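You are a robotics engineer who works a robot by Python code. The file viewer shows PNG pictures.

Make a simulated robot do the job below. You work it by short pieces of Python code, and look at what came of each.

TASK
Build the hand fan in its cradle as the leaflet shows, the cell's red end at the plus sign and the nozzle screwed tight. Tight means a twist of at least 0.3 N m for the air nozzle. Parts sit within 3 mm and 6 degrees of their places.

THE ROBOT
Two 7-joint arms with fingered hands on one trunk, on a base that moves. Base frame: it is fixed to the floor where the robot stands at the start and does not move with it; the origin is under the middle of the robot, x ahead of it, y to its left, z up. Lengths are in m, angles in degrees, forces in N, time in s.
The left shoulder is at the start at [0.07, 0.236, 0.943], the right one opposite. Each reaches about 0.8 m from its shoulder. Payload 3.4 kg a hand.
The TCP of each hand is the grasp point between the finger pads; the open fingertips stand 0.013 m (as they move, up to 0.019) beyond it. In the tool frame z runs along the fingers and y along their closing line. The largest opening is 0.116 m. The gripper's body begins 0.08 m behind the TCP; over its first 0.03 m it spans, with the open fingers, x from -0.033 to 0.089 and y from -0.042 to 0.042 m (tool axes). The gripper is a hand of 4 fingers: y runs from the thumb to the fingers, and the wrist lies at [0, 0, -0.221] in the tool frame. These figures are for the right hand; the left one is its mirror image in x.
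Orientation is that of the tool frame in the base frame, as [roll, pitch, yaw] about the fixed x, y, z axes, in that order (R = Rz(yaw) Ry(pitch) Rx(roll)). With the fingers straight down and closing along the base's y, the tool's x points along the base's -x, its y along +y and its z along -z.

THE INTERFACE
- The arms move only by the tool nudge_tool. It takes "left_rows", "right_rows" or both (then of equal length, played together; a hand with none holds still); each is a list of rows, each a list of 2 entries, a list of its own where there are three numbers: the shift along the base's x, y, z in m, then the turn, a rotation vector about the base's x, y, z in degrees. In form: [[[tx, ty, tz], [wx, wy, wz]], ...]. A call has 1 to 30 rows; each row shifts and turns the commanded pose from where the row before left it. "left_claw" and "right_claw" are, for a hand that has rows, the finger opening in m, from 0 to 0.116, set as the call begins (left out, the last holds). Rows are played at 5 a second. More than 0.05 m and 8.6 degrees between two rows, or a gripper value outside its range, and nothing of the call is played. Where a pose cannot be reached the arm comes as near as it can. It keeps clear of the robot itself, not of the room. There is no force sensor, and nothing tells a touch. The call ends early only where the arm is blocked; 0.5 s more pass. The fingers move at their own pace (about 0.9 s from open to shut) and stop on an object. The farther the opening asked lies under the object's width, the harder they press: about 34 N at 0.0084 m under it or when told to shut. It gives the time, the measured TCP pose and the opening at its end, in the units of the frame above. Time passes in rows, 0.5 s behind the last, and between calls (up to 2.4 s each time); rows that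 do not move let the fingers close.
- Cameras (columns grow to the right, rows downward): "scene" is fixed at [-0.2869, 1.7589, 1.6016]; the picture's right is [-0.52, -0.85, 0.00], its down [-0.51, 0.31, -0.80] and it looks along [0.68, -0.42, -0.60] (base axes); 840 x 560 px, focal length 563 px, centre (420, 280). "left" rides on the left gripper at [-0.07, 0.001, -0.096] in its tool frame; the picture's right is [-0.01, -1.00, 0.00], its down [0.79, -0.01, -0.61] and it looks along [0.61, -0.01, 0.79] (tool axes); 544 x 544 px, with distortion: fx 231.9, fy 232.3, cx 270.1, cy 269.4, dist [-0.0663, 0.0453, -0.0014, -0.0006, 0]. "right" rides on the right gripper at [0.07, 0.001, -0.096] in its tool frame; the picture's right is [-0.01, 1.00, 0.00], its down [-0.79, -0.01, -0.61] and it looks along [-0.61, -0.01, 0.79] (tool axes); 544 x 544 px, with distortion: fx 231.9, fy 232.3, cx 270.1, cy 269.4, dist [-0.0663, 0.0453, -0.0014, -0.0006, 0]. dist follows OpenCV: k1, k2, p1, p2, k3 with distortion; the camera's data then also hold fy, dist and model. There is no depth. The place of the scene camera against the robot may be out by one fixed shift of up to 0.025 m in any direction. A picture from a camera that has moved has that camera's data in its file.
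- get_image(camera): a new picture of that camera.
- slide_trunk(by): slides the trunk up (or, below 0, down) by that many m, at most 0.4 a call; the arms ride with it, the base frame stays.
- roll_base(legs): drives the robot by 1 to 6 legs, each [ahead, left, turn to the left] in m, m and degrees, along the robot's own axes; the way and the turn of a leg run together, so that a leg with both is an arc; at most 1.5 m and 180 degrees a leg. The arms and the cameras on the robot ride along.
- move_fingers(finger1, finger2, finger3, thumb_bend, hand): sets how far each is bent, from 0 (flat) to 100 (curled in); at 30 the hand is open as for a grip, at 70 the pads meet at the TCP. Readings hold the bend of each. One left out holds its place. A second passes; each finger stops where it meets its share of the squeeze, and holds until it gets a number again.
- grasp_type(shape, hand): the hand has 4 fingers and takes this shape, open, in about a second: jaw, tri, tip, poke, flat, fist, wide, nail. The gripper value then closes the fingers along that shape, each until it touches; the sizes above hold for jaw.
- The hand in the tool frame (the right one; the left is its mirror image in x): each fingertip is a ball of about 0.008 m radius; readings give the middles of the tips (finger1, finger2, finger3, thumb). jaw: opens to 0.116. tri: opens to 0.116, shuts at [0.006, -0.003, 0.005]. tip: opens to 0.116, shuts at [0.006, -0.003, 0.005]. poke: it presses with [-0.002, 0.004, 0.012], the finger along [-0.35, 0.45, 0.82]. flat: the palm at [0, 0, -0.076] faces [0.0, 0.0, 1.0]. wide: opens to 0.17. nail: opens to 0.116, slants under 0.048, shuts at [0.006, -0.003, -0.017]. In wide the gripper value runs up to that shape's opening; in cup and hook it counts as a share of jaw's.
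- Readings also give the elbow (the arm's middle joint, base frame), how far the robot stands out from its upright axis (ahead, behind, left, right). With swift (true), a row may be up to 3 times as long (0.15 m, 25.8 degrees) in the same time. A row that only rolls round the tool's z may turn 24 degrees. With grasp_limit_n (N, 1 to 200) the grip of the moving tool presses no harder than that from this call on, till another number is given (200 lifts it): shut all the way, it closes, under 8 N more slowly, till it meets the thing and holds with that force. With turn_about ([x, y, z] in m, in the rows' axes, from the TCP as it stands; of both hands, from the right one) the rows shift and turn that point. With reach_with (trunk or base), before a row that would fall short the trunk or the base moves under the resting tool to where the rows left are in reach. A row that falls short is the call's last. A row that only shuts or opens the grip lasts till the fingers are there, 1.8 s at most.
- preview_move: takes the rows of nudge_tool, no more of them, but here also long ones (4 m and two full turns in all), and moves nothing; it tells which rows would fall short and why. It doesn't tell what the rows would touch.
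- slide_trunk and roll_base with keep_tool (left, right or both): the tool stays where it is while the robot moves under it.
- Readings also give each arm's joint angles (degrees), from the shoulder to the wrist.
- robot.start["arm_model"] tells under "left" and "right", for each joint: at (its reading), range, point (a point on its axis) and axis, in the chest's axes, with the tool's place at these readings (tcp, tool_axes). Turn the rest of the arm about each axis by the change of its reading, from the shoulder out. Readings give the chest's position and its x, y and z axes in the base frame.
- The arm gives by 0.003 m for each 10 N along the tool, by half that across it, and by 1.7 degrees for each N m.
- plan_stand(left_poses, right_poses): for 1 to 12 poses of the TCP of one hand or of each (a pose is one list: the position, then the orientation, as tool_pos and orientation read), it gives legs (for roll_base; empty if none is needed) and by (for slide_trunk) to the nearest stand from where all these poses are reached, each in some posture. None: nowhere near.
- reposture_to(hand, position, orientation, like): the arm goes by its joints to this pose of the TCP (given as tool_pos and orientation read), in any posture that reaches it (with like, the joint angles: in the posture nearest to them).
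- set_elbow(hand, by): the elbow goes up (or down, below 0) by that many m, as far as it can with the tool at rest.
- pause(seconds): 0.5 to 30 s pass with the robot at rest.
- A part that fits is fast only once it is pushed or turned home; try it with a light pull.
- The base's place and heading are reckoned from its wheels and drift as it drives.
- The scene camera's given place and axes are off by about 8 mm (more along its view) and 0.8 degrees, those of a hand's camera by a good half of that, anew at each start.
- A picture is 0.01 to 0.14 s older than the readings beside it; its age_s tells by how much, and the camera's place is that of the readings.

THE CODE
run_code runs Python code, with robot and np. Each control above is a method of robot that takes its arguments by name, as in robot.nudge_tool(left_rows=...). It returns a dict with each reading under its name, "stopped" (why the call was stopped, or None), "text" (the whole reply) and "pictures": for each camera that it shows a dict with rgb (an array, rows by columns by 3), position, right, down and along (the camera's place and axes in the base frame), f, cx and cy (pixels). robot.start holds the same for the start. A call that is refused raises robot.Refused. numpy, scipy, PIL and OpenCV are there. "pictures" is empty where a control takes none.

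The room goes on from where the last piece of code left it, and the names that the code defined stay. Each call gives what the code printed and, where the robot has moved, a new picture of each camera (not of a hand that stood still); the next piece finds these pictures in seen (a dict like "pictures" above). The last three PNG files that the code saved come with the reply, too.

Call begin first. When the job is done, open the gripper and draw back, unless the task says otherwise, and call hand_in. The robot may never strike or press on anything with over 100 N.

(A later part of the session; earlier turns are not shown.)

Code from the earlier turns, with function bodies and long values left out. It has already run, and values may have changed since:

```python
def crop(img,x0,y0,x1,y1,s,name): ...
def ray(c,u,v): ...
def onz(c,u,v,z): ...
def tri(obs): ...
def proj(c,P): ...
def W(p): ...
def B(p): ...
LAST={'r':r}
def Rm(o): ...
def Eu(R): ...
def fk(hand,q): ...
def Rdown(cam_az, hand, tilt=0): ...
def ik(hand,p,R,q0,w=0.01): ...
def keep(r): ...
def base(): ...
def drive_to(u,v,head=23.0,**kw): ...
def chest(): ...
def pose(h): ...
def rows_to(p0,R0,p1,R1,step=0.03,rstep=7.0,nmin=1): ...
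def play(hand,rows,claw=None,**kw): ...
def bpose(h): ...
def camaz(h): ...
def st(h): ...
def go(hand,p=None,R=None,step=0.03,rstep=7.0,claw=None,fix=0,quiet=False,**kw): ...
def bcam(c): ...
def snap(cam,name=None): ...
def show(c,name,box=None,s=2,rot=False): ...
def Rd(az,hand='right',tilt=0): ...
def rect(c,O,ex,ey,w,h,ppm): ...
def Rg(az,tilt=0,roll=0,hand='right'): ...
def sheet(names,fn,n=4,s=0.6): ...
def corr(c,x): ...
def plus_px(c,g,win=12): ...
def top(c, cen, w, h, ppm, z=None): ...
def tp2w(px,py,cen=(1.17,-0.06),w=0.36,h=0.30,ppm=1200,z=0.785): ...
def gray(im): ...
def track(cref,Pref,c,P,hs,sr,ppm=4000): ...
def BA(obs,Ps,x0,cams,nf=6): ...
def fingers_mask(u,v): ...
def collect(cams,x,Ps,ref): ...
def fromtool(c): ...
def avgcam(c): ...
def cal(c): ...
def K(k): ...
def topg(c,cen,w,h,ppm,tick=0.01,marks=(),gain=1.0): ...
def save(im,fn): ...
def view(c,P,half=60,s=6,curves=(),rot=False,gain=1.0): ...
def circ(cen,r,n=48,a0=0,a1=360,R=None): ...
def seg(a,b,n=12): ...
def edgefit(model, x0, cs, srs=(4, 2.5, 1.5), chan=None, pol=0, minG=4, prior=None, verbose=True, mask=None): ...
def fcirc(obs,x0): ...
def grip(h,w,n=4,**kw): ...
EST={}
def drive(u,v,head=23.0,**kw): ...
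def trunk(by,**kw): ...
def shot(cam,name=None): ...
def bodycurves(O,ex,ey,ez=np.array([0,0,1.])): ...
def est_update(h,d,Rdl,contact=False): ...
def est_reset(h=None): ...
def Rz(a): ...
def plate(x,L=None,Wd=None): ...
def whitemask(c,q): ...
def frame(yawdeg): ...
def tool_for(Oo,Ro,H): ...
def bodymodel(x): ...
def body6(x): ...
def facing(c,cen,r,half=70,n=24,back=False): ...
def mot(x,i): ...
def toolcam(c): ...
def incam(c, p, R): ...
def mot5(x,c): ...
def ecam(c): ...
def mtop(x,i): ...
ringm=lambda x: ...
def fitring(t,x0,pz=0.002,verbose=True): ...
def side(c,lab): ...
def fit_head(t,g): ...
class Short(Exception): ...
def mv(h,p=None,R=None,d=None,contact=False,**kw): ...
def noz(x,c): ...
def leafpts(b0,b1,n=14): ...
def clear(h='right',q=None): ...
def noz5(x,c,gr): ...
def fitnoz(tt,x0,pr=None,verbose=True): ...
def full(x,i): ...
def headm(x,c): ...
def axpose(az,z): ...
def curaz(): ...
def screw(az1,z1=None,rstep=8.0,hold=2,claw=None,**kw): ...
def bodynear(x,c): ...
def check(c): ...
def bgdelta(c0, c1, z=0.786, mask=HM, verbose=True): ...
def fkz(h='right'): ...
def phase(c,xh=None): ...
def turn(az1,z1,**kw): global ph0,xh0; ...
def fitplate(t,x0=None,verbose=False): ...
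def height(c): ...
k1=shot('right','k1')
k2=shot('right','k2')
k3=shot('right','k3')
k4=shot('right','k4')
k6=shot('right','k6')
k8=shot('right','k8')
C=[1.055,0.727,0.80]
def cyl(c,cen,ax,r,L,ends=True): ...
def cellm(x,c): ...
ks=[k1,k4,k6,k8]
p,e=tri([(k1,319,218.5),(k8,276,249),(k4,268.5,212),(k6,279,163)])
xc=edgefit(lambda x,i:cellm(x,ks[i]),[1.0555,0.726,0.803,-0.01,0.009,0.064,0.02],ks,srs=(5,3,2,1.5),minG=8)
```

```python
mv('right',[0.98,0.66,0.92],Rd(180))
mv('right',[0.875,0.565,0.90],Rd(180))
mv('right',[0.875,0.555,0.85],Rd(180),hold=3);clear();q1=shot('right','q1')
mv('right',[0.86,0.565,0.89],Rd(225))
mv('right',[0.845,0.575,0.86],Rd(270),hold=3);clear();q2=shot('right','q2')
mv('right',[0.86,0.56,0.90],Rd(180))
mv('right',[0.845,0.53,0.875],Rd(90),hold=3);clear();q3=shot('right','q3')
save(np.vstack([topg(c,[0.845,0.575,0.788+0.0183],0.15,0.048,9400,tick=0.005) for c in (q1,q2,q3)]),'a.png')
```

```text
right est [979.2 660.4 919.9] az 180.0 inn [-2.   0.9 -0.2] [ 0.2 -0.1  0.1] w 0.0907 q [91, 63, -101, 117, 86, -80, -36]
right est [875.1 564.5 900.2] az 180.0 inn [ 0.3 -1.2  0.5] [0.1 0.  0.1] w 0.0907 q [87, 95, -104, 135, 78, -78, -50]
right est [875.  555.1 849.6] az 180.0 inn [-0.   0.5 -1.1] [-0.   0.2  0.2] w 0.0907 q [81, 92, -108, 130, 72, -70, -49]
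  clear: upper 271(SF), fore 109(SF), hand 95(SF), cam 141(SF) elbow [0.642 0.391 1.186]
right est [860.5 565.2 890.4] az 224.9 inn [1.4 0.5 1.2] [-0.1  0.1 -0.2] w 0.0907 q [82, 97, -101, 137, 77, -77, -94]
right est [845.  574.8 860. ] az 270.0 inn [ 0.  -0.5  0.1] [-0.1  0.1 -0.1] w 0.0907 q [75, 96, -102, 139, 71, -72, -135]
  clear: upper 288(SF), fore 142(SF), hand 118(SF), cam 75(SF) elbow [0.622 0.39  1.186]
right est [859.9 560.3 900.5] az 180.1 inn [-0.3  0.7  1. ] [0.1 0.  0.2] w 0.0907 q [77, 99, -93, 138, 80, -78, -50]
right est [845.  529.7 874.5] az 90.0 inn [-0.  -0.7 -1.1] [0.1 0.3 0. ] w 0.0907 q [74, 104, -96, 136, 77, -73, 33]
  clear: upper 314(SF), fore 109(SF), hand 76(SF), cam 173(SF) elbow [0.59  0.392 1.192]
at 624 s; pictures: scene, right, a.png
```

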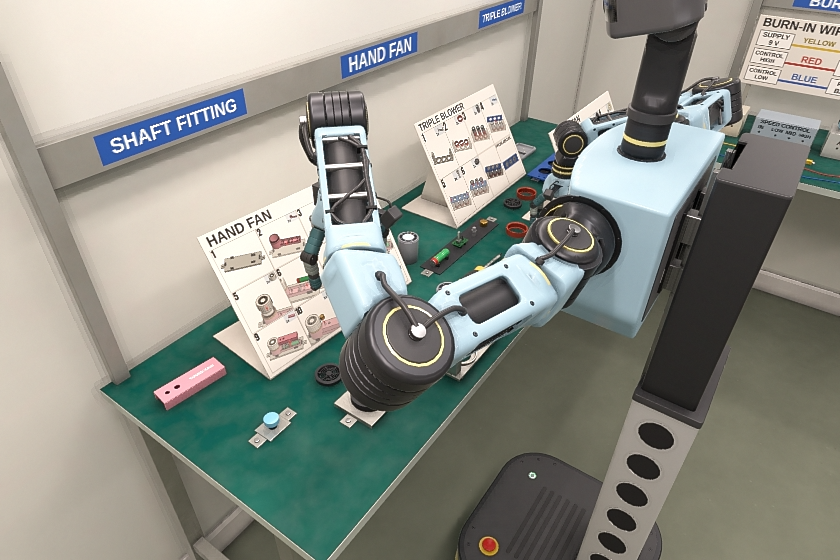

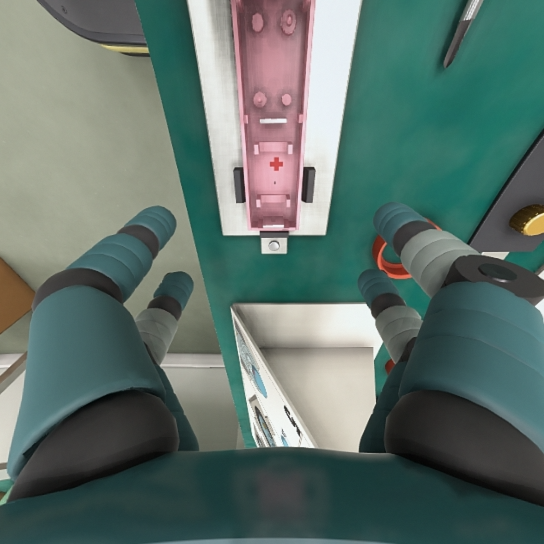

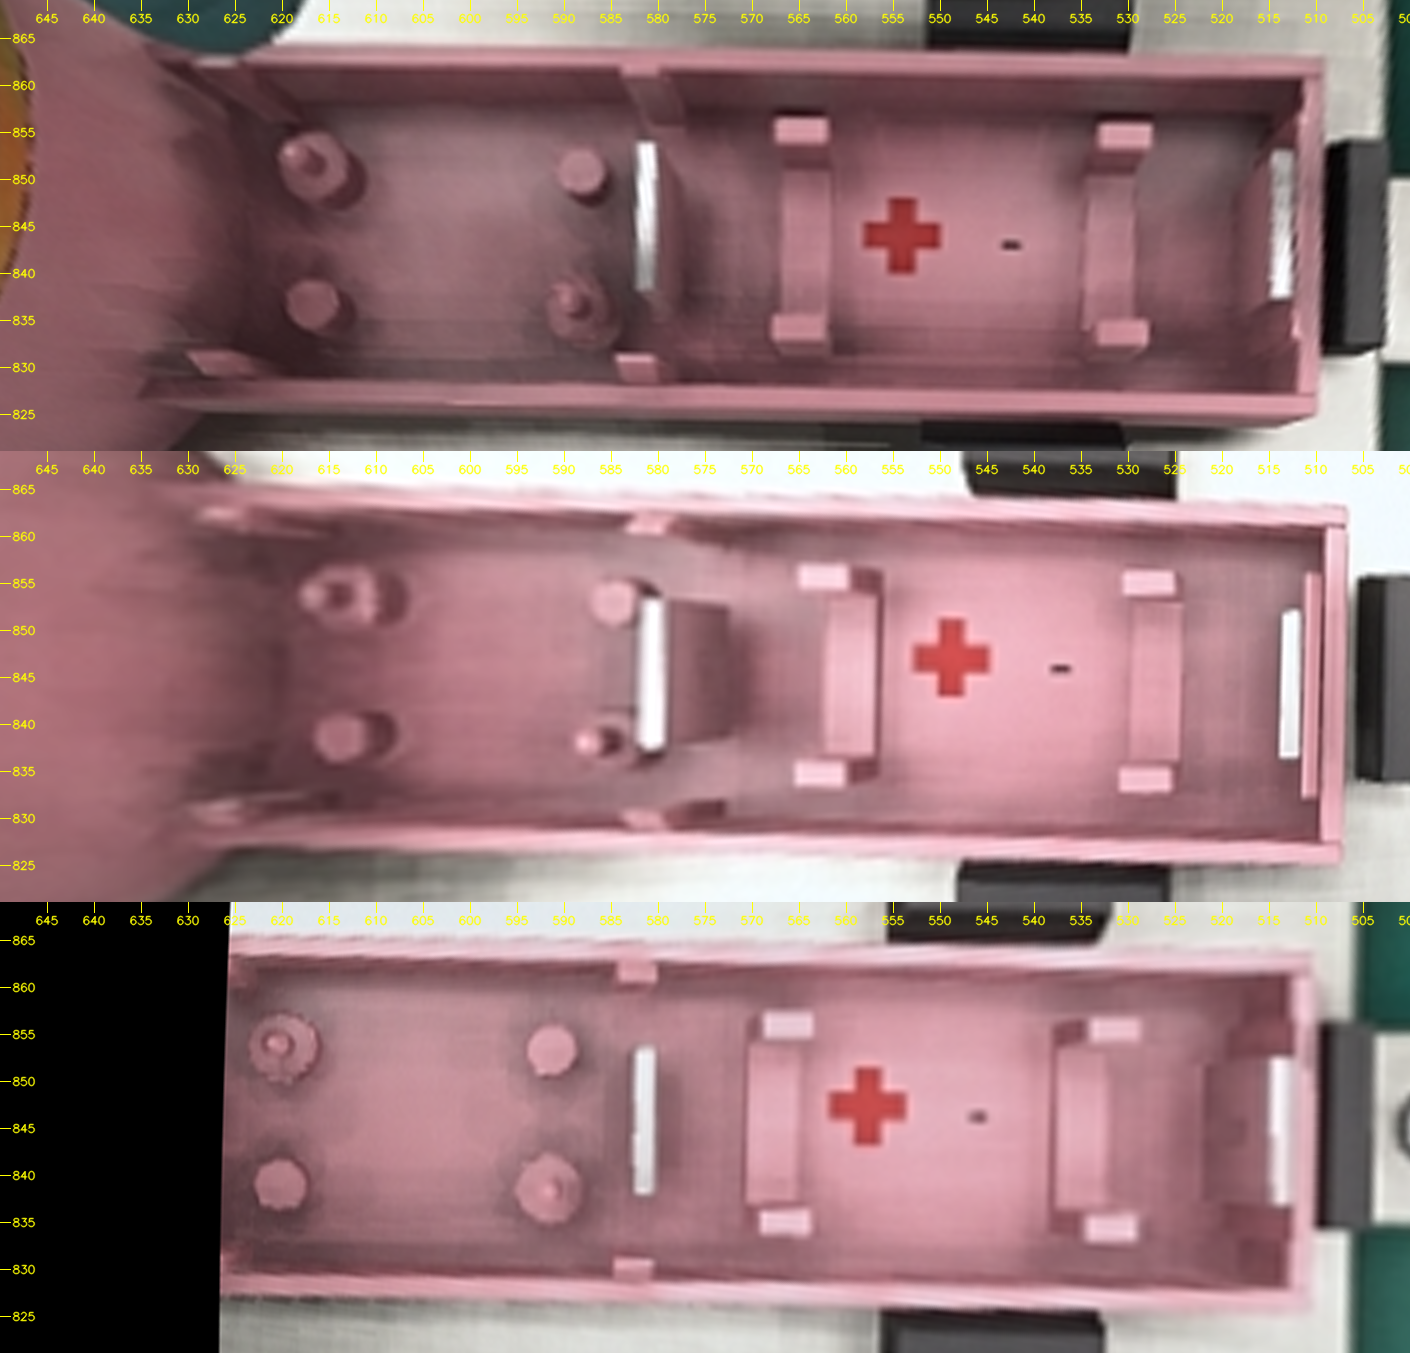

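```python
def box(x0,x1,y0,y1,z,n=8):
    a,b,c_,d=[x0,y0,z],[x1,y0,z],[x1,y1,z],[x0,y1,z]
    return [seg(a,b,max(3,int(abs(x1-x0)*n/0.016))),seg(b,c_,max(3,int(abs(y1-y0)*n/0.016))),seg(c_,d,max(3,int(abs(x1-x0)*n/0.016))),seg(d,a,max(3,int(abs(y1-y0)*n/0.016)))]
def baylocal(g):
    cu=[]
    cu+=box(g[0]-0.0011,g[0]+0.0011,-0.008,0.008,g[2])[1::2];cu+=box(g[1]-0.0011,g[1]+0.0011,-0.008,0.008,g[2])[3:]
    for xs in (g[3],g[4]):
        for s in(-1,1): cu+=box(xs-0.003,xs+0.003,s*0.011-0.0015,s*0.011+0.0015,g[5])
    cu+=[seg([0.04,s*g[6],0.0137],[0.155,s*g[6],0.0137],40) for s in(-1,1)]
    return cu
G0=[0.0843,0.1523,0.0183,0.1003,0.1363,0.0123,0.0178]
def baym(x,g=None):
    R=frame(np.degrees(x[3]));return [np.array(x[:3])+cu@R.T for cu in baylocal(G0 if g is None else g)]
qs=[q1,q2,q3]
xB=edgefit(lambda x,i:baym(x),[0.8462,0.6655,0.788,-0.015],qs,srs=(2,1.5,1.2),chan=[0,1,0],minG=8)
y=edgefit(lambda x,i:baym(x[:4],x[4:]),np.r_[xB,G0],qs,srs=(1.5,1.2),chan=[0,1,0],minG=8,prior=lambda x:np.r_[(x[4:]-G0)/0.001]);G0=list(y[4:]);xB=y[:4]
save(np.hstack([view(c,xB[:3]+frame(-0.9)@[0.11,0,0.01],(55,100),4,baym(xB)) for c in (q2,q3)]),'a.png')
save(np.vstack([topg(c,[1.0585,0.7273,0.7958],0.09,0.03,14000,tick=0.005) for c in (k1,k8)]),'b.png')
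```

```text
fit [ 0.8471  0.6656  0.7872 -0.0171] n 374 mad 0.32
fit [ 0.847   0.6654  0.79   -0.0166  0.084   0.1526  0.0146  0.1002  0.1364
  0.0095  0.0173] n 429 mad 0.22
at 624 s; pictures: a.png, b.png
```

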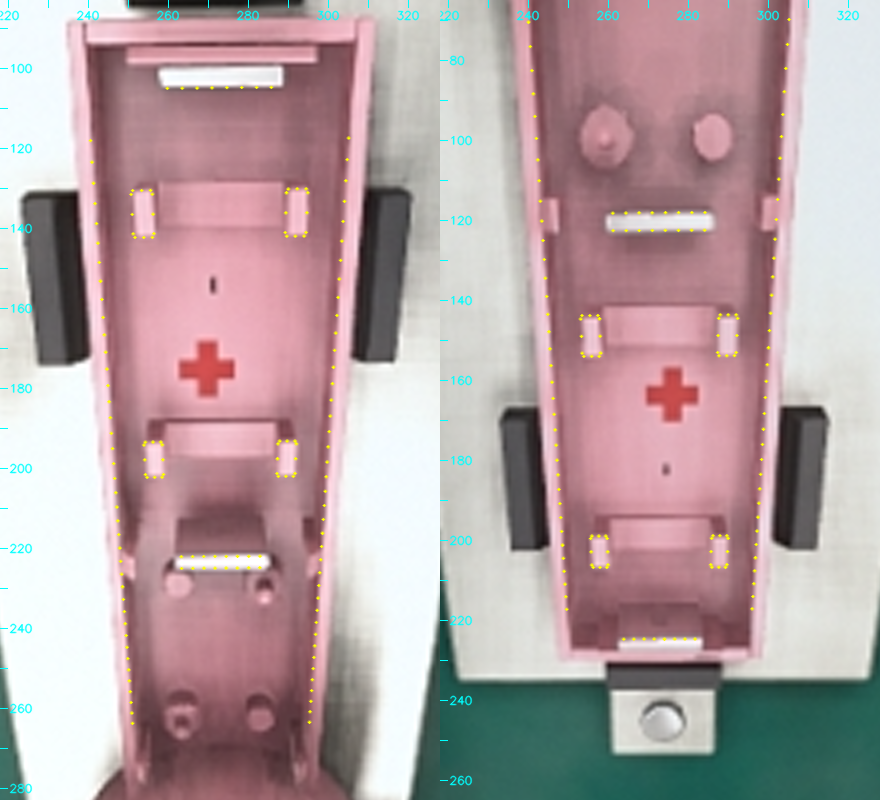

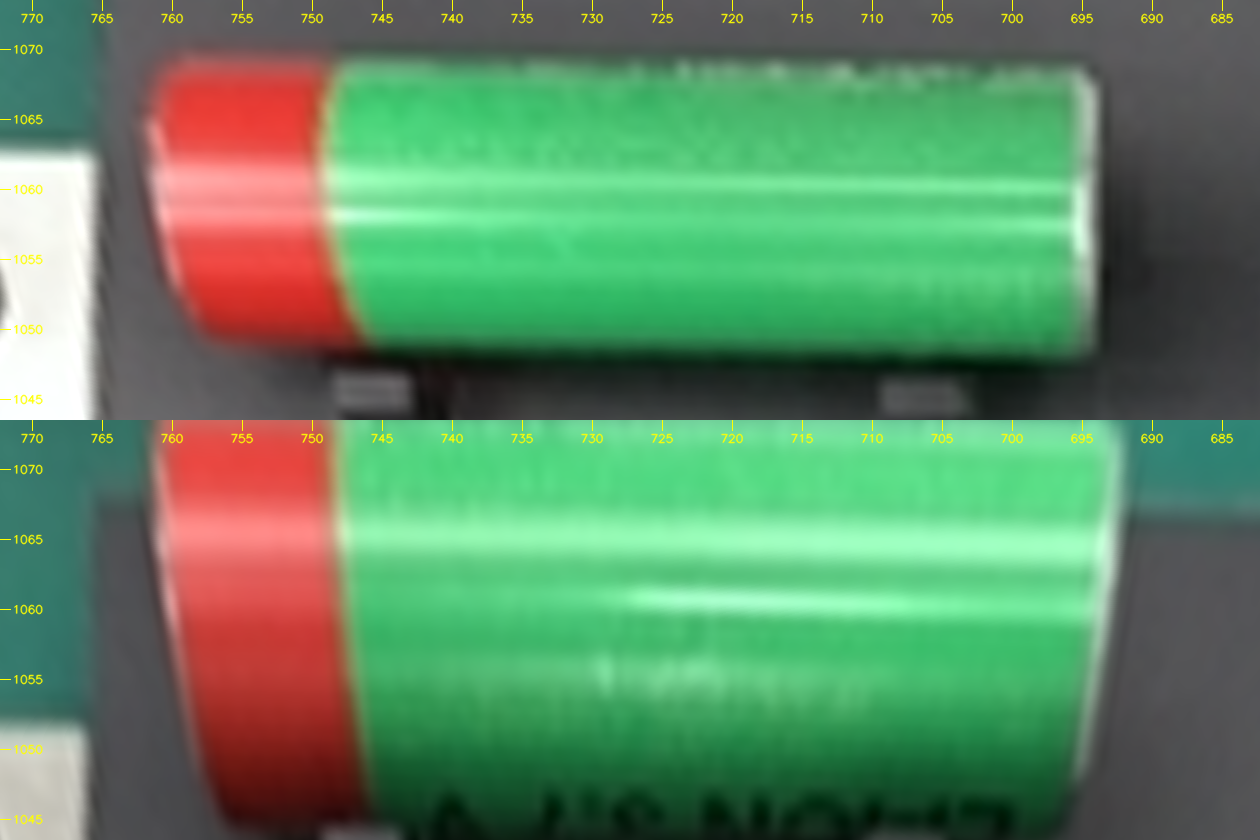

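```python
G0=[0.084,0.1526,0.0171,0.1002,0.1364,0.012,0.0175]
xB=edgefit(lambda x,i:baym(x),[0.847,0.6654,0.7875,-0.0166],qs,srs=(1.5,1.2),chan=[0,1,0],minG=8)
mv('right',[0.90,0.60,0.92],Rd(170))
mv('right',[1.02,0.70,0.90],Rd(240),claw=0.034)
mv('right',[1.0585,0.7265,0.85],Rd(269.1),hold=2);clear()
mv('right',[1.0585,0.7265,0.818],step=0.01,hold=3);c=shot('right','ce1');t=ecam(c)
def cellm2(x,c):
    ax=np.array([-np.sin(x[3]),np.cos(x[3]),x[4] if len(x)>4 else 0]);ax/=np.linalg.norm(ax);cen=np.array(x[:3])
    cu=cyl(c,cen-ax*0.0005,ax,0.009,0.062,False);a=cyl(c,cen+ax*0.0197,ax,0.009,0.0)[2]
    b=cyl(c,cen-ax*0.0312,ax,0.009,0.0)[2];e=cyl(c,cen+ax*0.0313,ax,0.0088,0.0)[2]
    return cu+[a,e]
xc1=edgefit(lambda x,i:cellm2(x,ks[i]),[1.0585,0.7265,0.7958,-0.015],ks,srs=(2,1.5),minG=8)
xc2=edgefit(lambda x,i:cellm2(x,t),xc1,[t],srs=(4,3,2,1.5),minG=8,prior=lambda x:np.array([(x[2]-xc1[2])/0.0005]))
save(view(t,(274,235),(70,95),5,cellm2(xc2,t)),'a.png');print(c['ep'])
```

```text
fit [ 0.8473  0.6654  0.7882 -0.0184] n 417 mad 0.32
right est [900.3 600.4 919.2] az 169.9 inn [ 0.7  0.8 -1.6] [ 0.   0.1 -0.2] w 0.0907 q [74, 85, -85, 133, 82, -83, -32]
right est [1019.5  699.8  899.8] az 239.9 inn [-1.  -0.3 -0.3] [ 0.1 -0.1 -0.1] w 0.0343 q [80, 51, -90, 106, 82, -84, -95]
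right est [1058.7  726.8  850.6] az 269.1 inn [0.6 0.8 1.6] [ 0.1  0.1 -0.1] w 0.0343 q [77, 40, -93, 90, 80, -78, -128]
  clear: upper 103(SF), fore 112(SF), hand 96(HF), cam 131(TB) elbow [0.852 0.51  1.139]
right est [1058.5  726.3  817.7] az 269.1 inn [ 0.1 -0.5 -1. ] [ 0.1  0.1 -0.1] w 0.0344 q [73, 38, -94, 87, 77, -75, -128]
fit [ 1.0585  0.7268  0.7959 -0.0151] n 216 mad 0.13
fit [ 1.0577  0.7271  0.7959 -0.0173] n 64 mad 0.13
[1.0585 0.7263 0.8177]
at 633 s; pictures: scene, right, a.png
```

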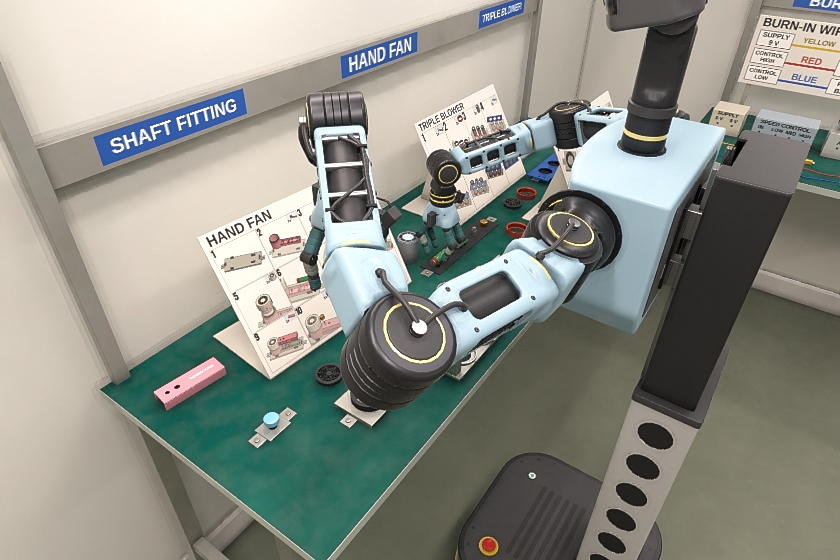

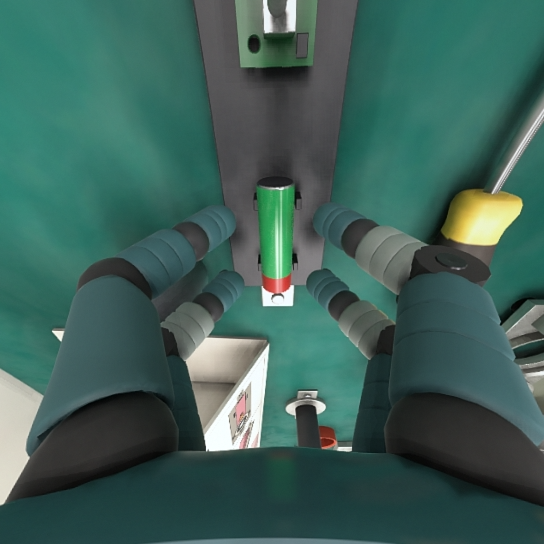

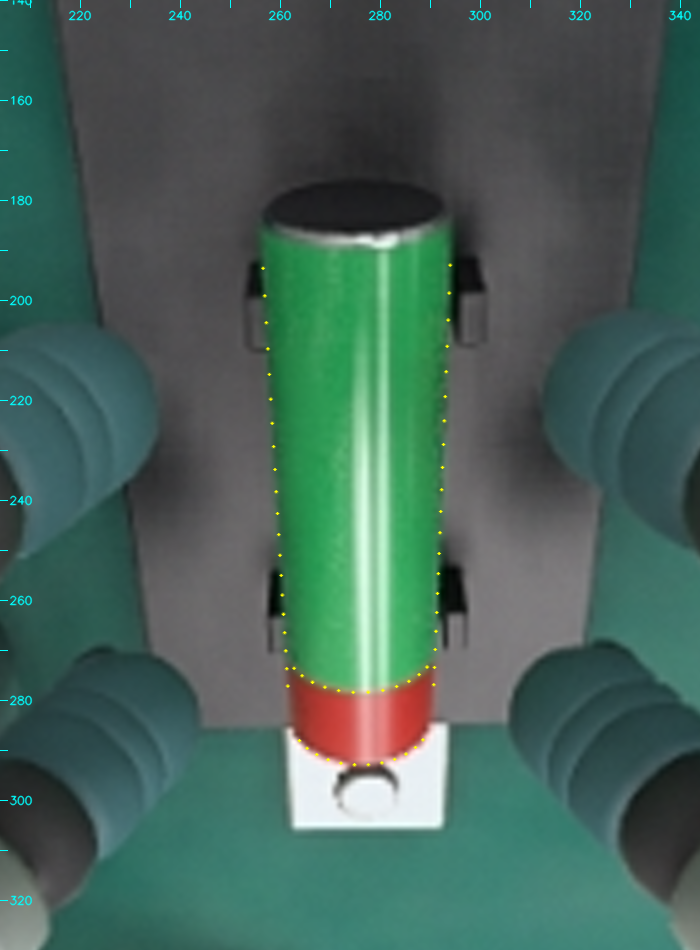

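```python
def cellm3(x,c):
    ax=np.array([-np.sin(x[3]),np.cos(x[3]),x[4] if len(x)>4 else 0]);ax/=np.linalg.norm(ax);cen=np.array(x[:3])
    b=cyl(c,cen-ax*0.0312,ax,0.009,0.0)[2]
    return cellm2(x,c)+[b]
def fitcell(t,x0,pz=0.001,verbose=True):
    x0=np.r_[x0[:4],0]
    return edgefit(lambda x,i:cellm3(x,t),x0,[t],srs=(3,2,1.5),minG=8,prior=lambda x:np.array([(x[2]-x0[2])/pz,x[4]/0.02]),verbose=verbose)
mv('right',[xc2[0],xc2[1],0.8040],step=0.005,hold=3,claw=0.027);c=shot('right','ce2');t=ecam(c);x1=fitcell(t,xc2);print(x1[:3]-c['ep'])
a=view(t,(274,245),(70,90),4,cellm3(x1,t))
r=grip('right',0.0,n=7,grasp_limit_n=8);print(r['right_gripper_width'],r['right_fingertips'])
mv('right',d=[0,0,0.008],step=0.003,hold=2,contact=True);ims=[a]
for i in range(2):
    c=shot('right','ce3');t=ecam(c);x2=fitcell(t,x1+[0,0,0.008,0,0]);print(LAST['r']['right_gripper_width'],x2[:3]-c['ep']);ims.append(view(t,(274,245),(70,90),4,cellm3(x2,t))[:,70:-70])
    keep(robot.pause(seconds=4))
save(np.hstack(ims),'a.png')
```

```text
right est [1057.5  726.5  804.2] az 269.1 inn [-0.8 -2.4  0.8] [ 0.1  0.1 -0.1] w 0.0263 q [72, 38, -95, 86, 76, -74, -129]
fit [ 1.0565  0.7264  0.7967 -0.0145  0.0194] n 74 mad 0.14
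[-0.001  -0.0001 -0.0075]
0.012 [[0.0194, 0.0146, 0.0042], [-0.0198, 0.0148, 0.0052], [-0.019, -0.0133, 0.0033], [0.0188, -0.0125, 0.004]]
right est [1057.5  726.5  812.2] az 269.1 inn [-1.1 -0.5  0.3] [ 0.1  0.1 -0.1] w 0.0117 q [73, 38, -94, 87, 77, -74, -128]
fit [ 1.0566  0.7253  0.8051 -0.0357 -0.001 ] n 52 mad 0.24
0.0117 [-0.0009 -0.0012 -0.0071]
fit [ 1.0566  0.7255  0.805  -0.0355  0.0007] n 54 mad 0.22
0.0117 [-0.0009 -0.0011 -0.0072]
at 646 s; pictures: scene, right, a.png
```

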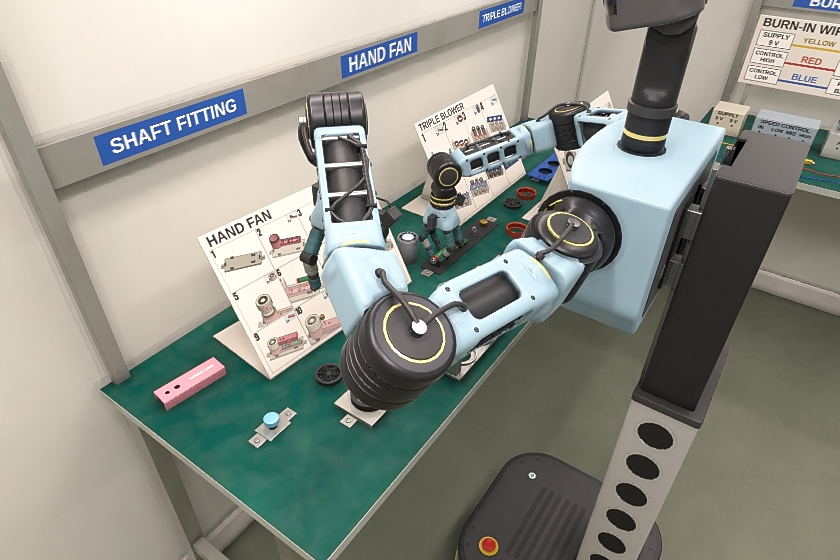

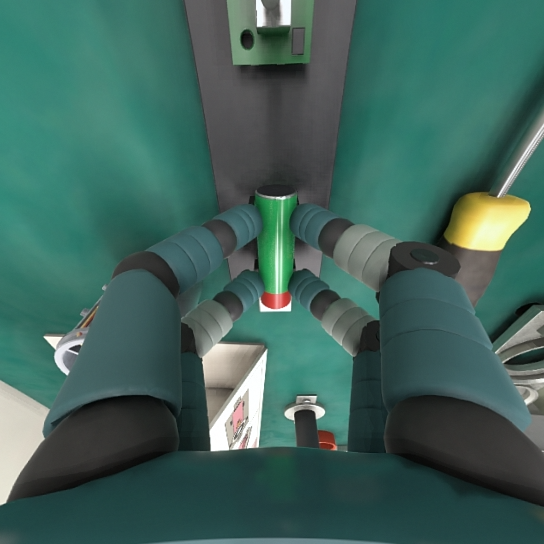

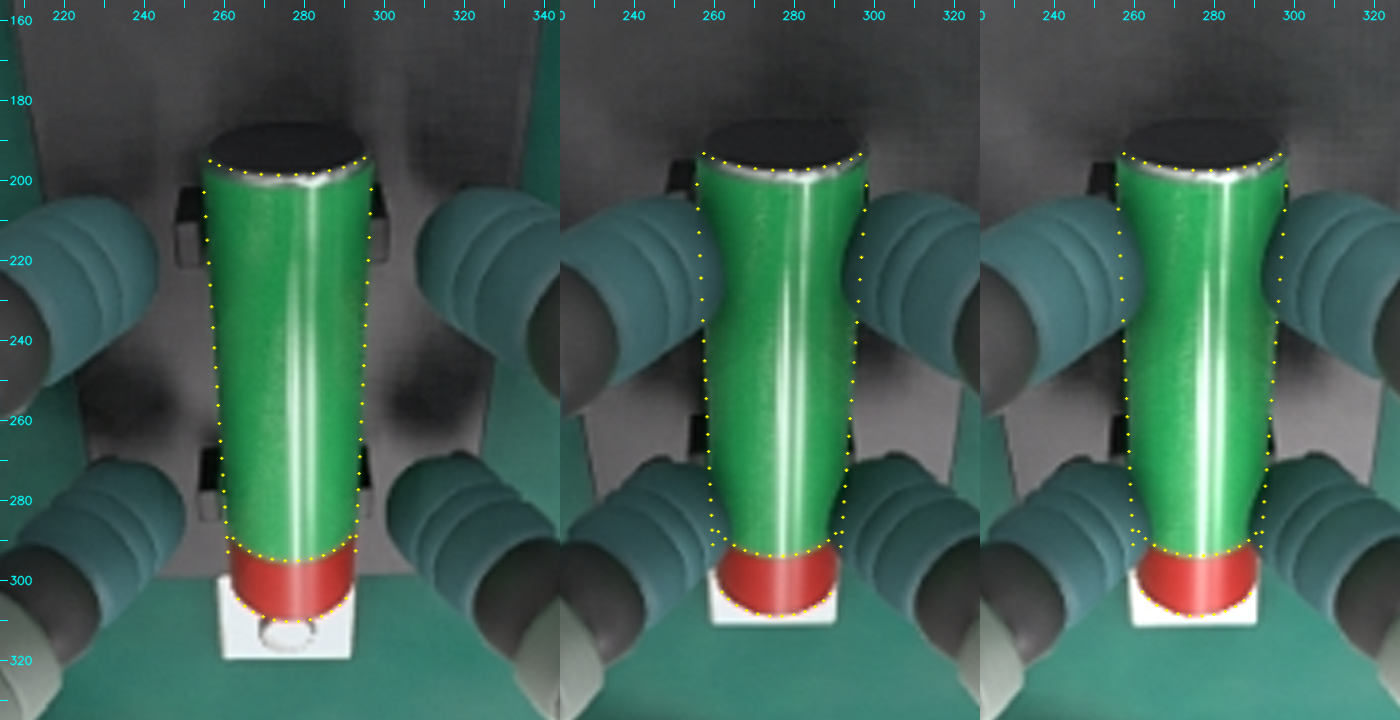

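```python
e=EST['right'];x2=edgefit(lambda x,i:cellm3(x,t),x2,[t],srs=(2,1.5),minG=8,prior=lambda x:np.array([(x[2]-(e['p'][2]-0.0083))/0.0001,x[4]/0.005]))
HC=dict(p=e['R'].T@(x2[:3]-e['p']),R=e['R'].T@frame(np.degrees(x2[3])));print(HC)
Rb=frame(np.degrees(xB[3]));seat=xB[:3]+Rb@[0.1183,0,0.0125];print(seat)
pt,Rt=tool_for(seat,Rb,HC);print(pt)
mv('right',d=[0,0,0.075],step=0.015)
mv('right',[0.93,0.60,0.90],step=0.02)
mv('right',pt+[0,0,0.06],Rt,step=0.02);clear()
mv('right',pt+[0,0,0.03],step=0.01,hold=3);clear();c=shot('right','ce4');t=ecam(c)
def fitbay(t,x0=None,mask=None,pz=0.0005):
    x0=xB if x0 is None else x0
    return edgefit(lambda x,i:baym(x),x0,[t],srs=(3,2,1.2),chan=[0,1,0],minG=8,mask=mask,prior=lambda x:np.array([(x[2]-x0[2])/pz,(x[3]-x0[3])/0.01]))
def pinkmask(c,q):
    im=c['rgb'].astype(int);ok=[]
    for u,v in np.round(q).astype(int):
        if not(4<u<im.shape[1]-5 and 4<v<im.shape[0]-5): ok.append(False);continue
        p=im[v-2:v+3,u-2:u+3].reshape(-1,3);ok.append((p[:,0]-p[:,1]).min()>-8 and (p[:,0]-p[:,1]).max()>25 and (p[:,0]-p[:,1]).max()<120)
    return np.array(ok)
xb_=fitbay(t,mask=pinkmask)
save(view(t,(274,215),(65,110),5,baym(xb_)),'a.png')
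```

```text
fit [ 1.0566  0.7254  0.805  -0.0352  0.0001] n 54 mad 0.22
{'p': array([0.0011, 0.0009, 0.0072]), 'R': array([[ 0.9998,  0.0188, -0.0008],
       [ 0.0188, -0.9998,  0.0008],
       [-0.0007, -0.0008, -1.    ]])}
[0.8451 0.5471 0.8007]
[0.846  0.5482 0.8079]
right est [1058.1  726.2  887.4] az 269.1 inn [ 2.4 -1.4  0.7] [ 0.1 -0.  -0.1] w 0.0102 q [81, 42, -92, 93, 83, -82, -127]
right est [930. 600. 900.] az 269.1 inn [-0.  0.  0.] [ 0.1  0.1 -0.1] w 0.0102 q [78, 80, -92, 126, 80, -80, -132]
right est [845.5 547.3 867.9] az 270.0 inn [-1.4 -2.5 -0.1] [-0.  -0.1 -0. ] w 0.0104 q [72, 101, -96, 137, 74, -71, -142]
  clear: upper 306(SF), fore 121(SF), hand 92(SF), cam 54(SF) elbow [0.603 0.391 1.195]
right est [845.9 548.5 837.9] az 270.0 inn [-0.3  0.9  0.1] [-0.   0.   0.1] w 0.0104 q [68, 98, -99, 134, 70, -66, -140]
  clear: upper 293(SF), fore 113(SF), hand 90(SF), cam 46(SF) elbow [0.618 0.39  1.189]
fit [ 0.8465  0.6648  0.7885 -0.0184] n 46 mad 0.19
at 654 s; pictures: scene, right, a.png
```

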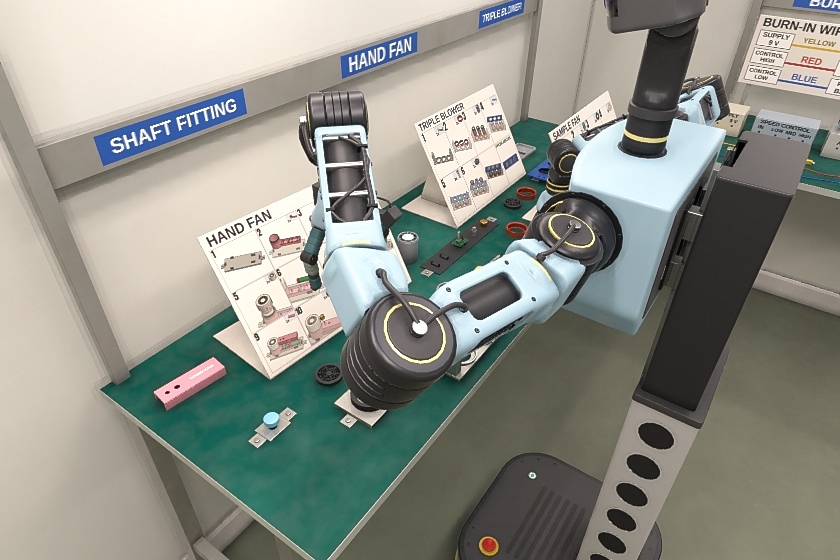

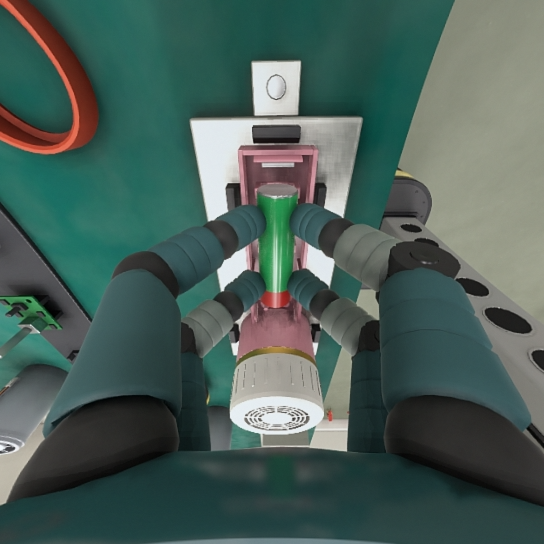

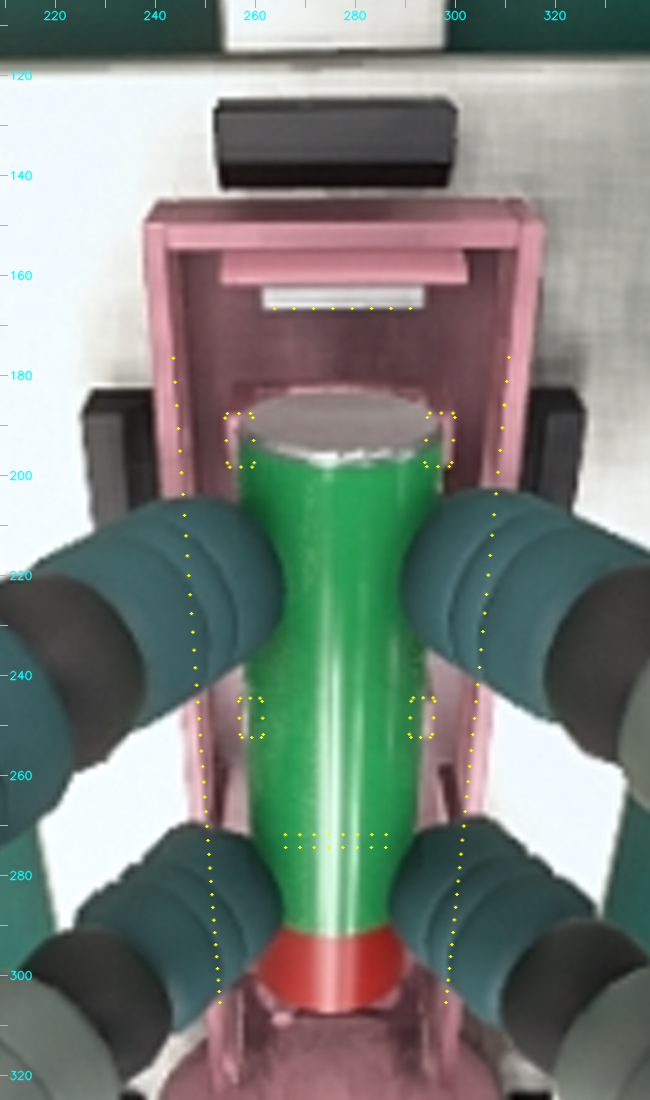

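```python
def cellnow(c,zrel,pz=0.002):
    t=ecam(c);g=np.r_[c['ep']+c['eR']@np.r_[HC['p'][:2],zrel],xB[3],0]
    x=edgefit(lambda x,i:cellm3(x,t),g,[t],srs=(3,2,1.5),minG=8,prior=lambda x:np.array([(x[2]-g[2])/pz,x[4]/0.02,((c['eR'].T@(x[:3]-c['ep']))[0]-HC['p'][0])/0.0002]),verbose=False)
    print(' cell',(x[:3]*1000).round(1),np.degrees(x[3:]).round(1),'in hand',(c['eR'].T@(x[:3]-c['ep'])*1000).round(1));return t,x
t,x=cellnow(c,0.0092)
seat=xb_[:3]+Rb@[0.1183,0,0.0125];d=seat-x[:3];print(d)
mv('right',d=[d[0],d[1],d[2]+0.0165],step=0.005,hold=2);c=shot('right','ce5');t,x=cellnow(c,0.0092)
xb_=fitbay(t,xb_,mask=pinkmask);print(xb_[:3]+Rb@[0.1183,0,0.0125]-x[:3])
save(view(t,(276,190),(45,40),10,cellm3(x,t)+baym(xb_)),'a.png')
```

```text
cell [845.1 549.1 827.4] [-1.8  1.2] in hand [-0.6  0.8 10.5]
[-0.0008 -0.0026 -0.0264]
right est [844.8 546.2 827.9] az 270.0 inn [-1.2  1.6 -0.7] [-0.   0.   0.1] w 0.0111 q [67, 97, -100, 133, 68, -65, -139]
 cell [844.5 545.1 819.2] [-1.   0.5] in hand [1.1 0.3 8.7]
fit [ 0.8464  0.6639  0.7886 -0.0181] n 39 mad 0.15
[-0.0002  0.0005 -0.0181]
at 655 s; pictures: scene, right, a.png
```

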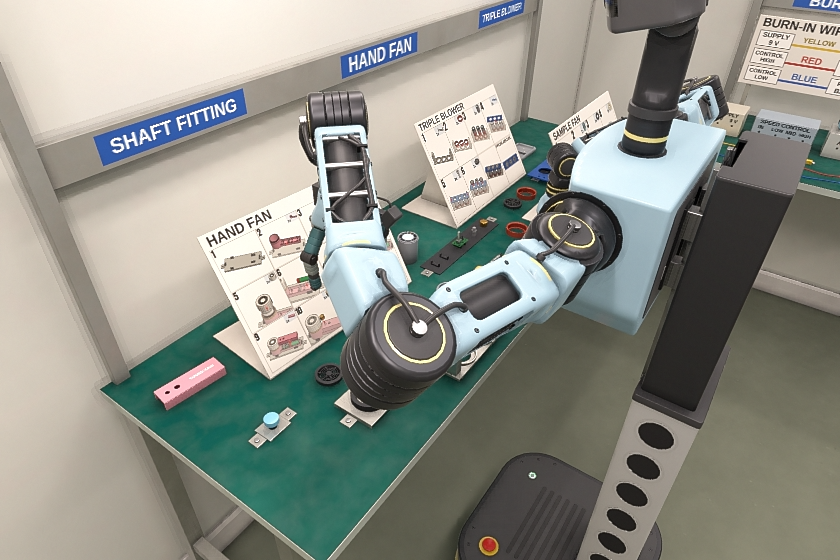

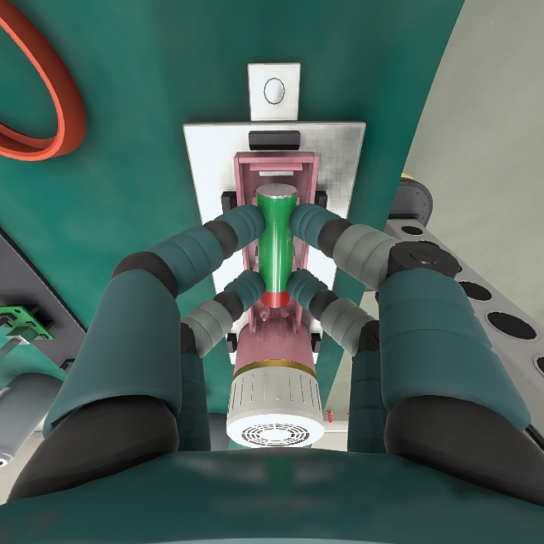

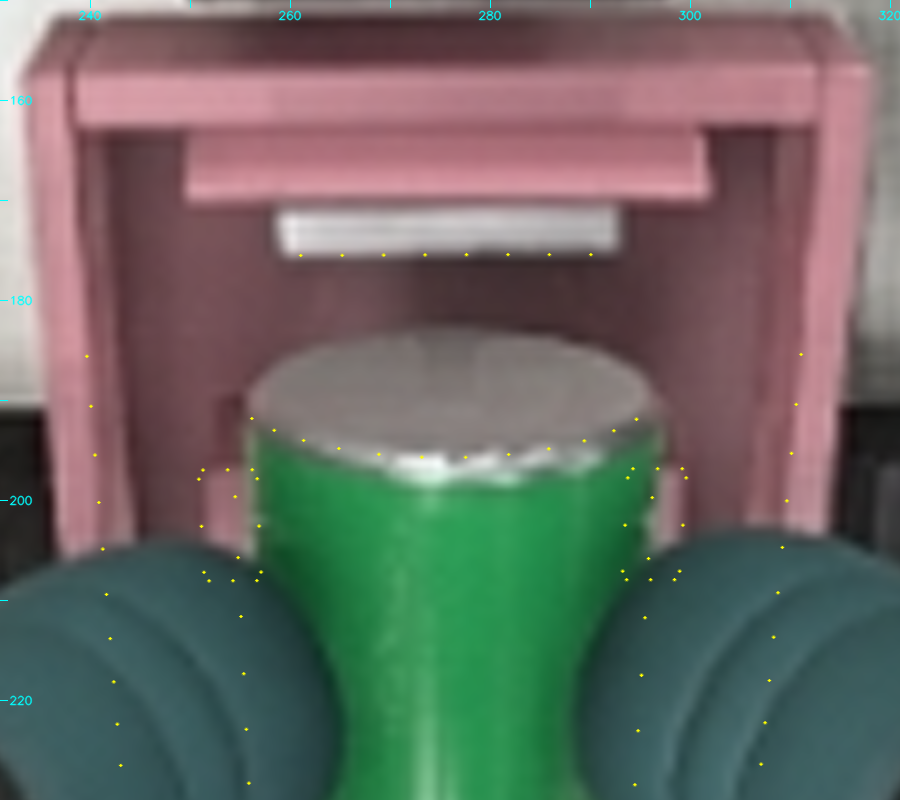

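```python
def edge_row(c,u0,u1,v0,v1,sign,ch=1):
    p=c['rgb'][v0:v1,u0:u1,ch].astype(float).mean(1);g=np.diff(p)*sign;k=int(g[1:-1].argmax())+1
    return v0+k+0.5+0.5*(g[k-1]-g[k+1])/(g[k-1]-2*g[k]+g[k+1])
def gap(c,zc,rows=(172,180)):
    t=ecam(c);a=edge_row(c,270,282,rows[0],rows[1],-1);b=edge_row(c,273,280,180,187,1)
    A_=onz(t,276,a,0.8057);B_=onz(t,276.5,b,c['ep'][2]-zc-0.0088);print(' rows %.1f %.1f gap %.2f'%(a,b,(B_[1]-A_[1])*1000));return B_[1]-A_[1]
g=gap(c,0.0095)
mv('right',d=[0,0,-0.003],step=0.003,hold=2,contact=True);c=shot('right','ce6');a=view(c,(276,190),(45,40),7)
g=gap(c,0.0095,(173,181))
save(a,'a.png')
```

```text
rows 175.2 182.7 gap 2.21
right est [844.8 546.2 824.9] az 270.0 inn [1.1 1.3 0.6] [-0.  -0.1  0.1] w 0.0111 q [67, 97, -100, 133, 68, -64, -139]
 rows 177.6 182.7 gap 2.03
at 656 s; pictures: scene, a.png
```

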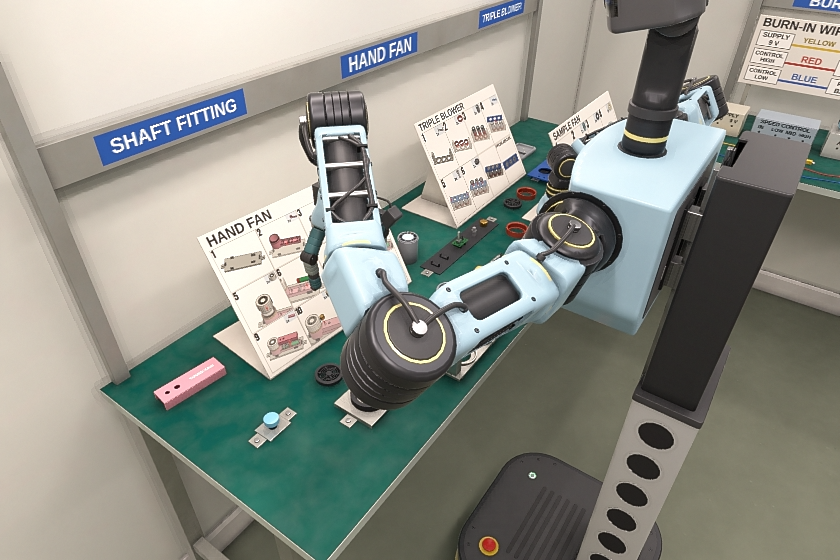

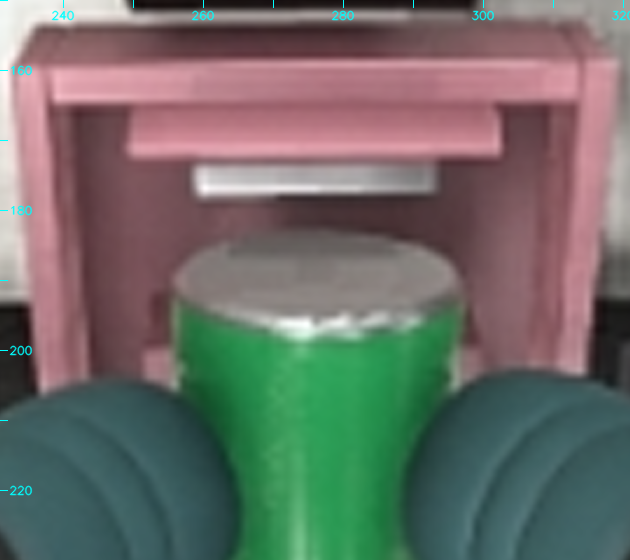

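```python
mv('right',d=[-0.0001,-0.0013,0],hold=2,contact=True);c=shot('right');g=gap(c,0.0095,(176,182));ims=[view(c,(276,230),(45,90),4)]
for dz in (-0.003,-0.003,-0.003):
    cp_=c;mv('right',d=[0,0,dz],step=0.0015,hold=2,contact=True);c=shot('right');bgdelta(cp_,c);ims.append(view(c,(276,230),(45,90),4))
save(np.hstack(ims),'a.png')
```

```text
right est [844.7 544.9 824.9] az 270.0 inn [1.2 2.2 0.4] [ 0.1 -0.1  0.1] w 0.0112 q [67, 97, -100, 133, 68, -64, -140]
 rows 178.8 183.2 gap 1.69
right est [844.7 544.9 821.9] az 270.0 inn [1.5 0.6 2. ] [ 0.1 -0.1 -0. ] w 0.0106 q [67, 97, -100, 132, 68, -64, -140]
  bg: d(mm) [ 0.52 -1.21  1.88] dyaw -0.08 n 31 mad 0.10
right est [844.7 544.9 818.9] az 270.0 inn [-0.4  0.5  3.5] [ 0.3 -0.3 -0. ] w 0.0114 q [67, 97, -100, 132, 68, -64, -140]
  bg: d(mm) [-0.28  0.01  2.  ] dyaw -0.02 n 24 mad 0.09
right est [844.7 544.9 815.9] az 270.0 inn [-0.3  0.6  5.3] [ 0.4 -0.2 -0. ] w 0.0121 q [66, 97, -100, 132, 68, -63, -140]
  bg: d(mm) [-0.07  0.24  1.43] dyaw -0.05 n 30 mad 0.09
at 661 s; pictures: scene, right, a.png
```

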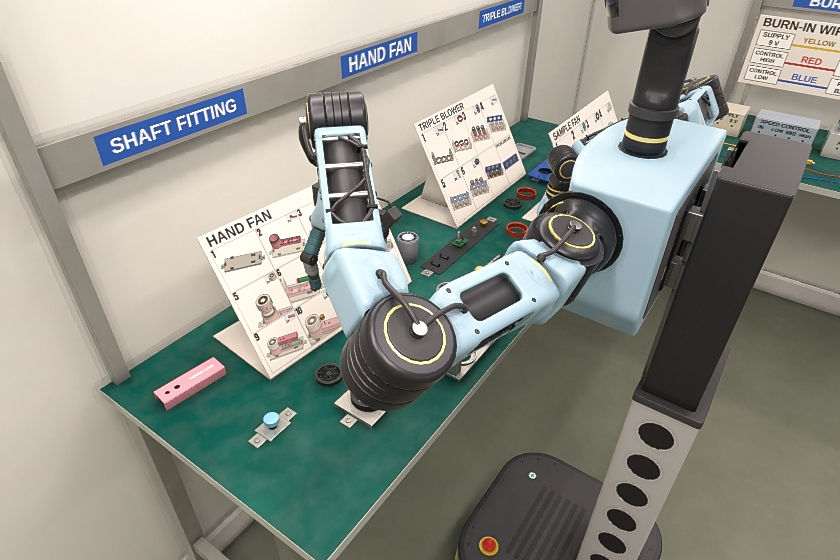

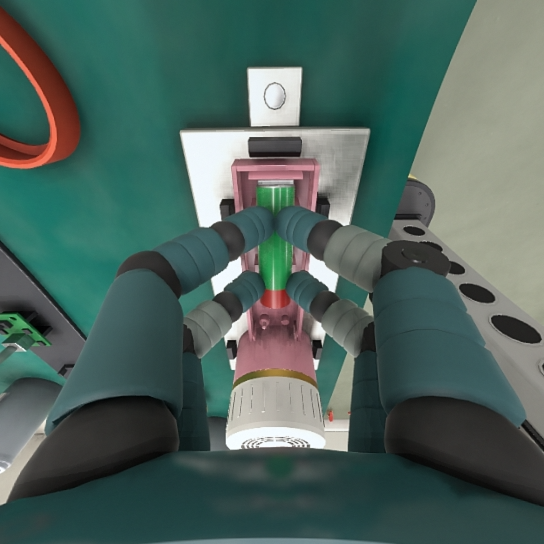

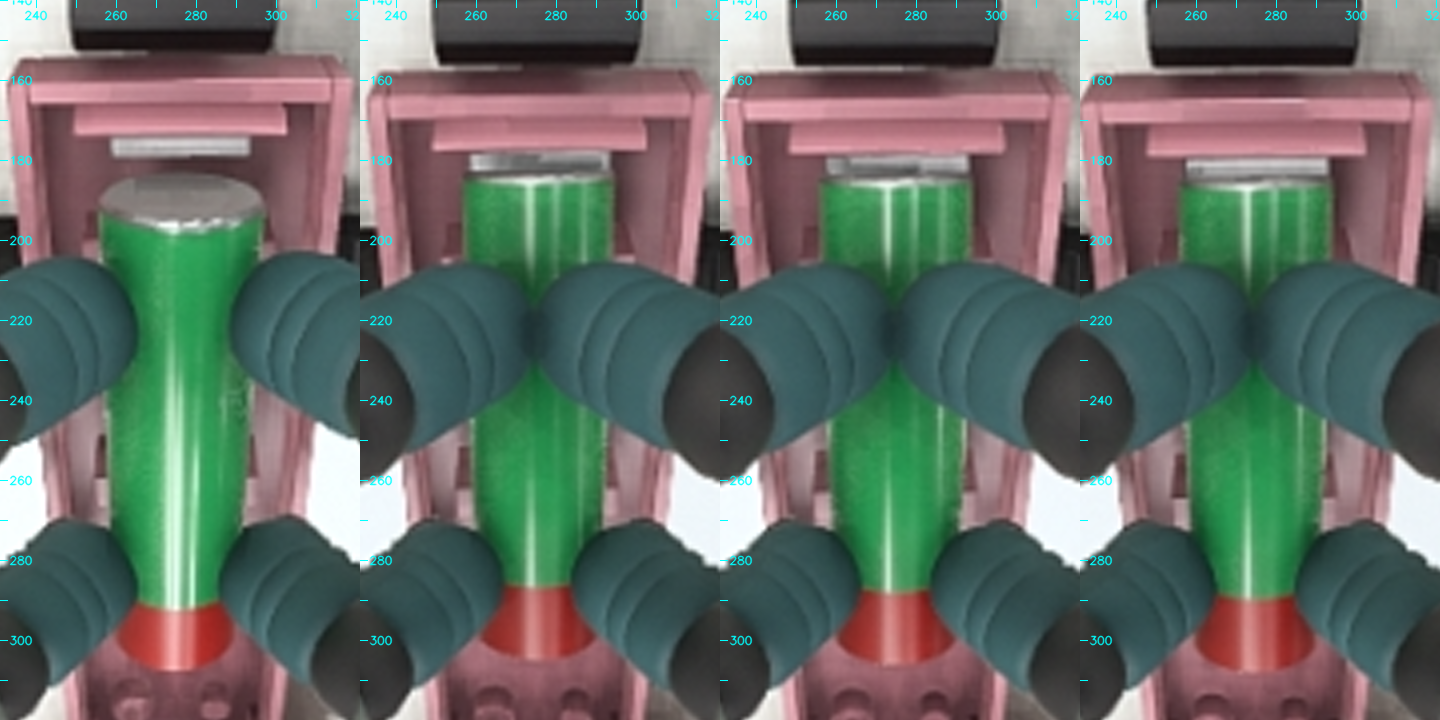

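```python
mv('right',d=[0,0,0.005],step=0.003,contact=True)
grip('right',0.022,n=5)
mv('right',d=[0,0,0.04],step=0.01,contact=True);est_reset('right')
mv('right',[0.85,0.56,0.88],Rd(225),claw=0.09)
mv('right',[0.855,0.55,0.85],Rd(180),hold=3);clear();c1=shot('right','ce7')
save(view(c1,seat,(100,45),7,rot=True),'a.png')
```

```text
right est [844.7 544.9 820.9] az 270.0 inn [0.5 1.2 1.4] [ 0.3 -0.1 -0. ] w 0.0116 q [66, 97, -100, 132, 68, -64, -140]
right est [844.7 544.9 860.9] az 270.0 inn [-0.3  1.5  1.8] [ 0.1 -0.1 -0.1] w 0.0219 q [69, 101, -95, 137, 73, -70, -142]
right est [850.2 560.  879.8] az 225.0 inn [ 0.3  0.1 -0.3] [-0.1  0.1 -0. ] w 0.0909 q [69, 99, -91, 138, 76, -73, -94]
right est [855.  550.  849.4] az 180.0 inn [ 0.  -0.1 -1.5] [ 0.1 -0.1 -0.1] w 0.0909 q [65, 97, -93, 134, 72, -68, -50]
  clear: upper 291(SF), fore 112(SF), hand 90(SF), cam 144(SF) elbow [0.622 0.39  1.191]
at 669 s; pictures: scene, right, a.png
```

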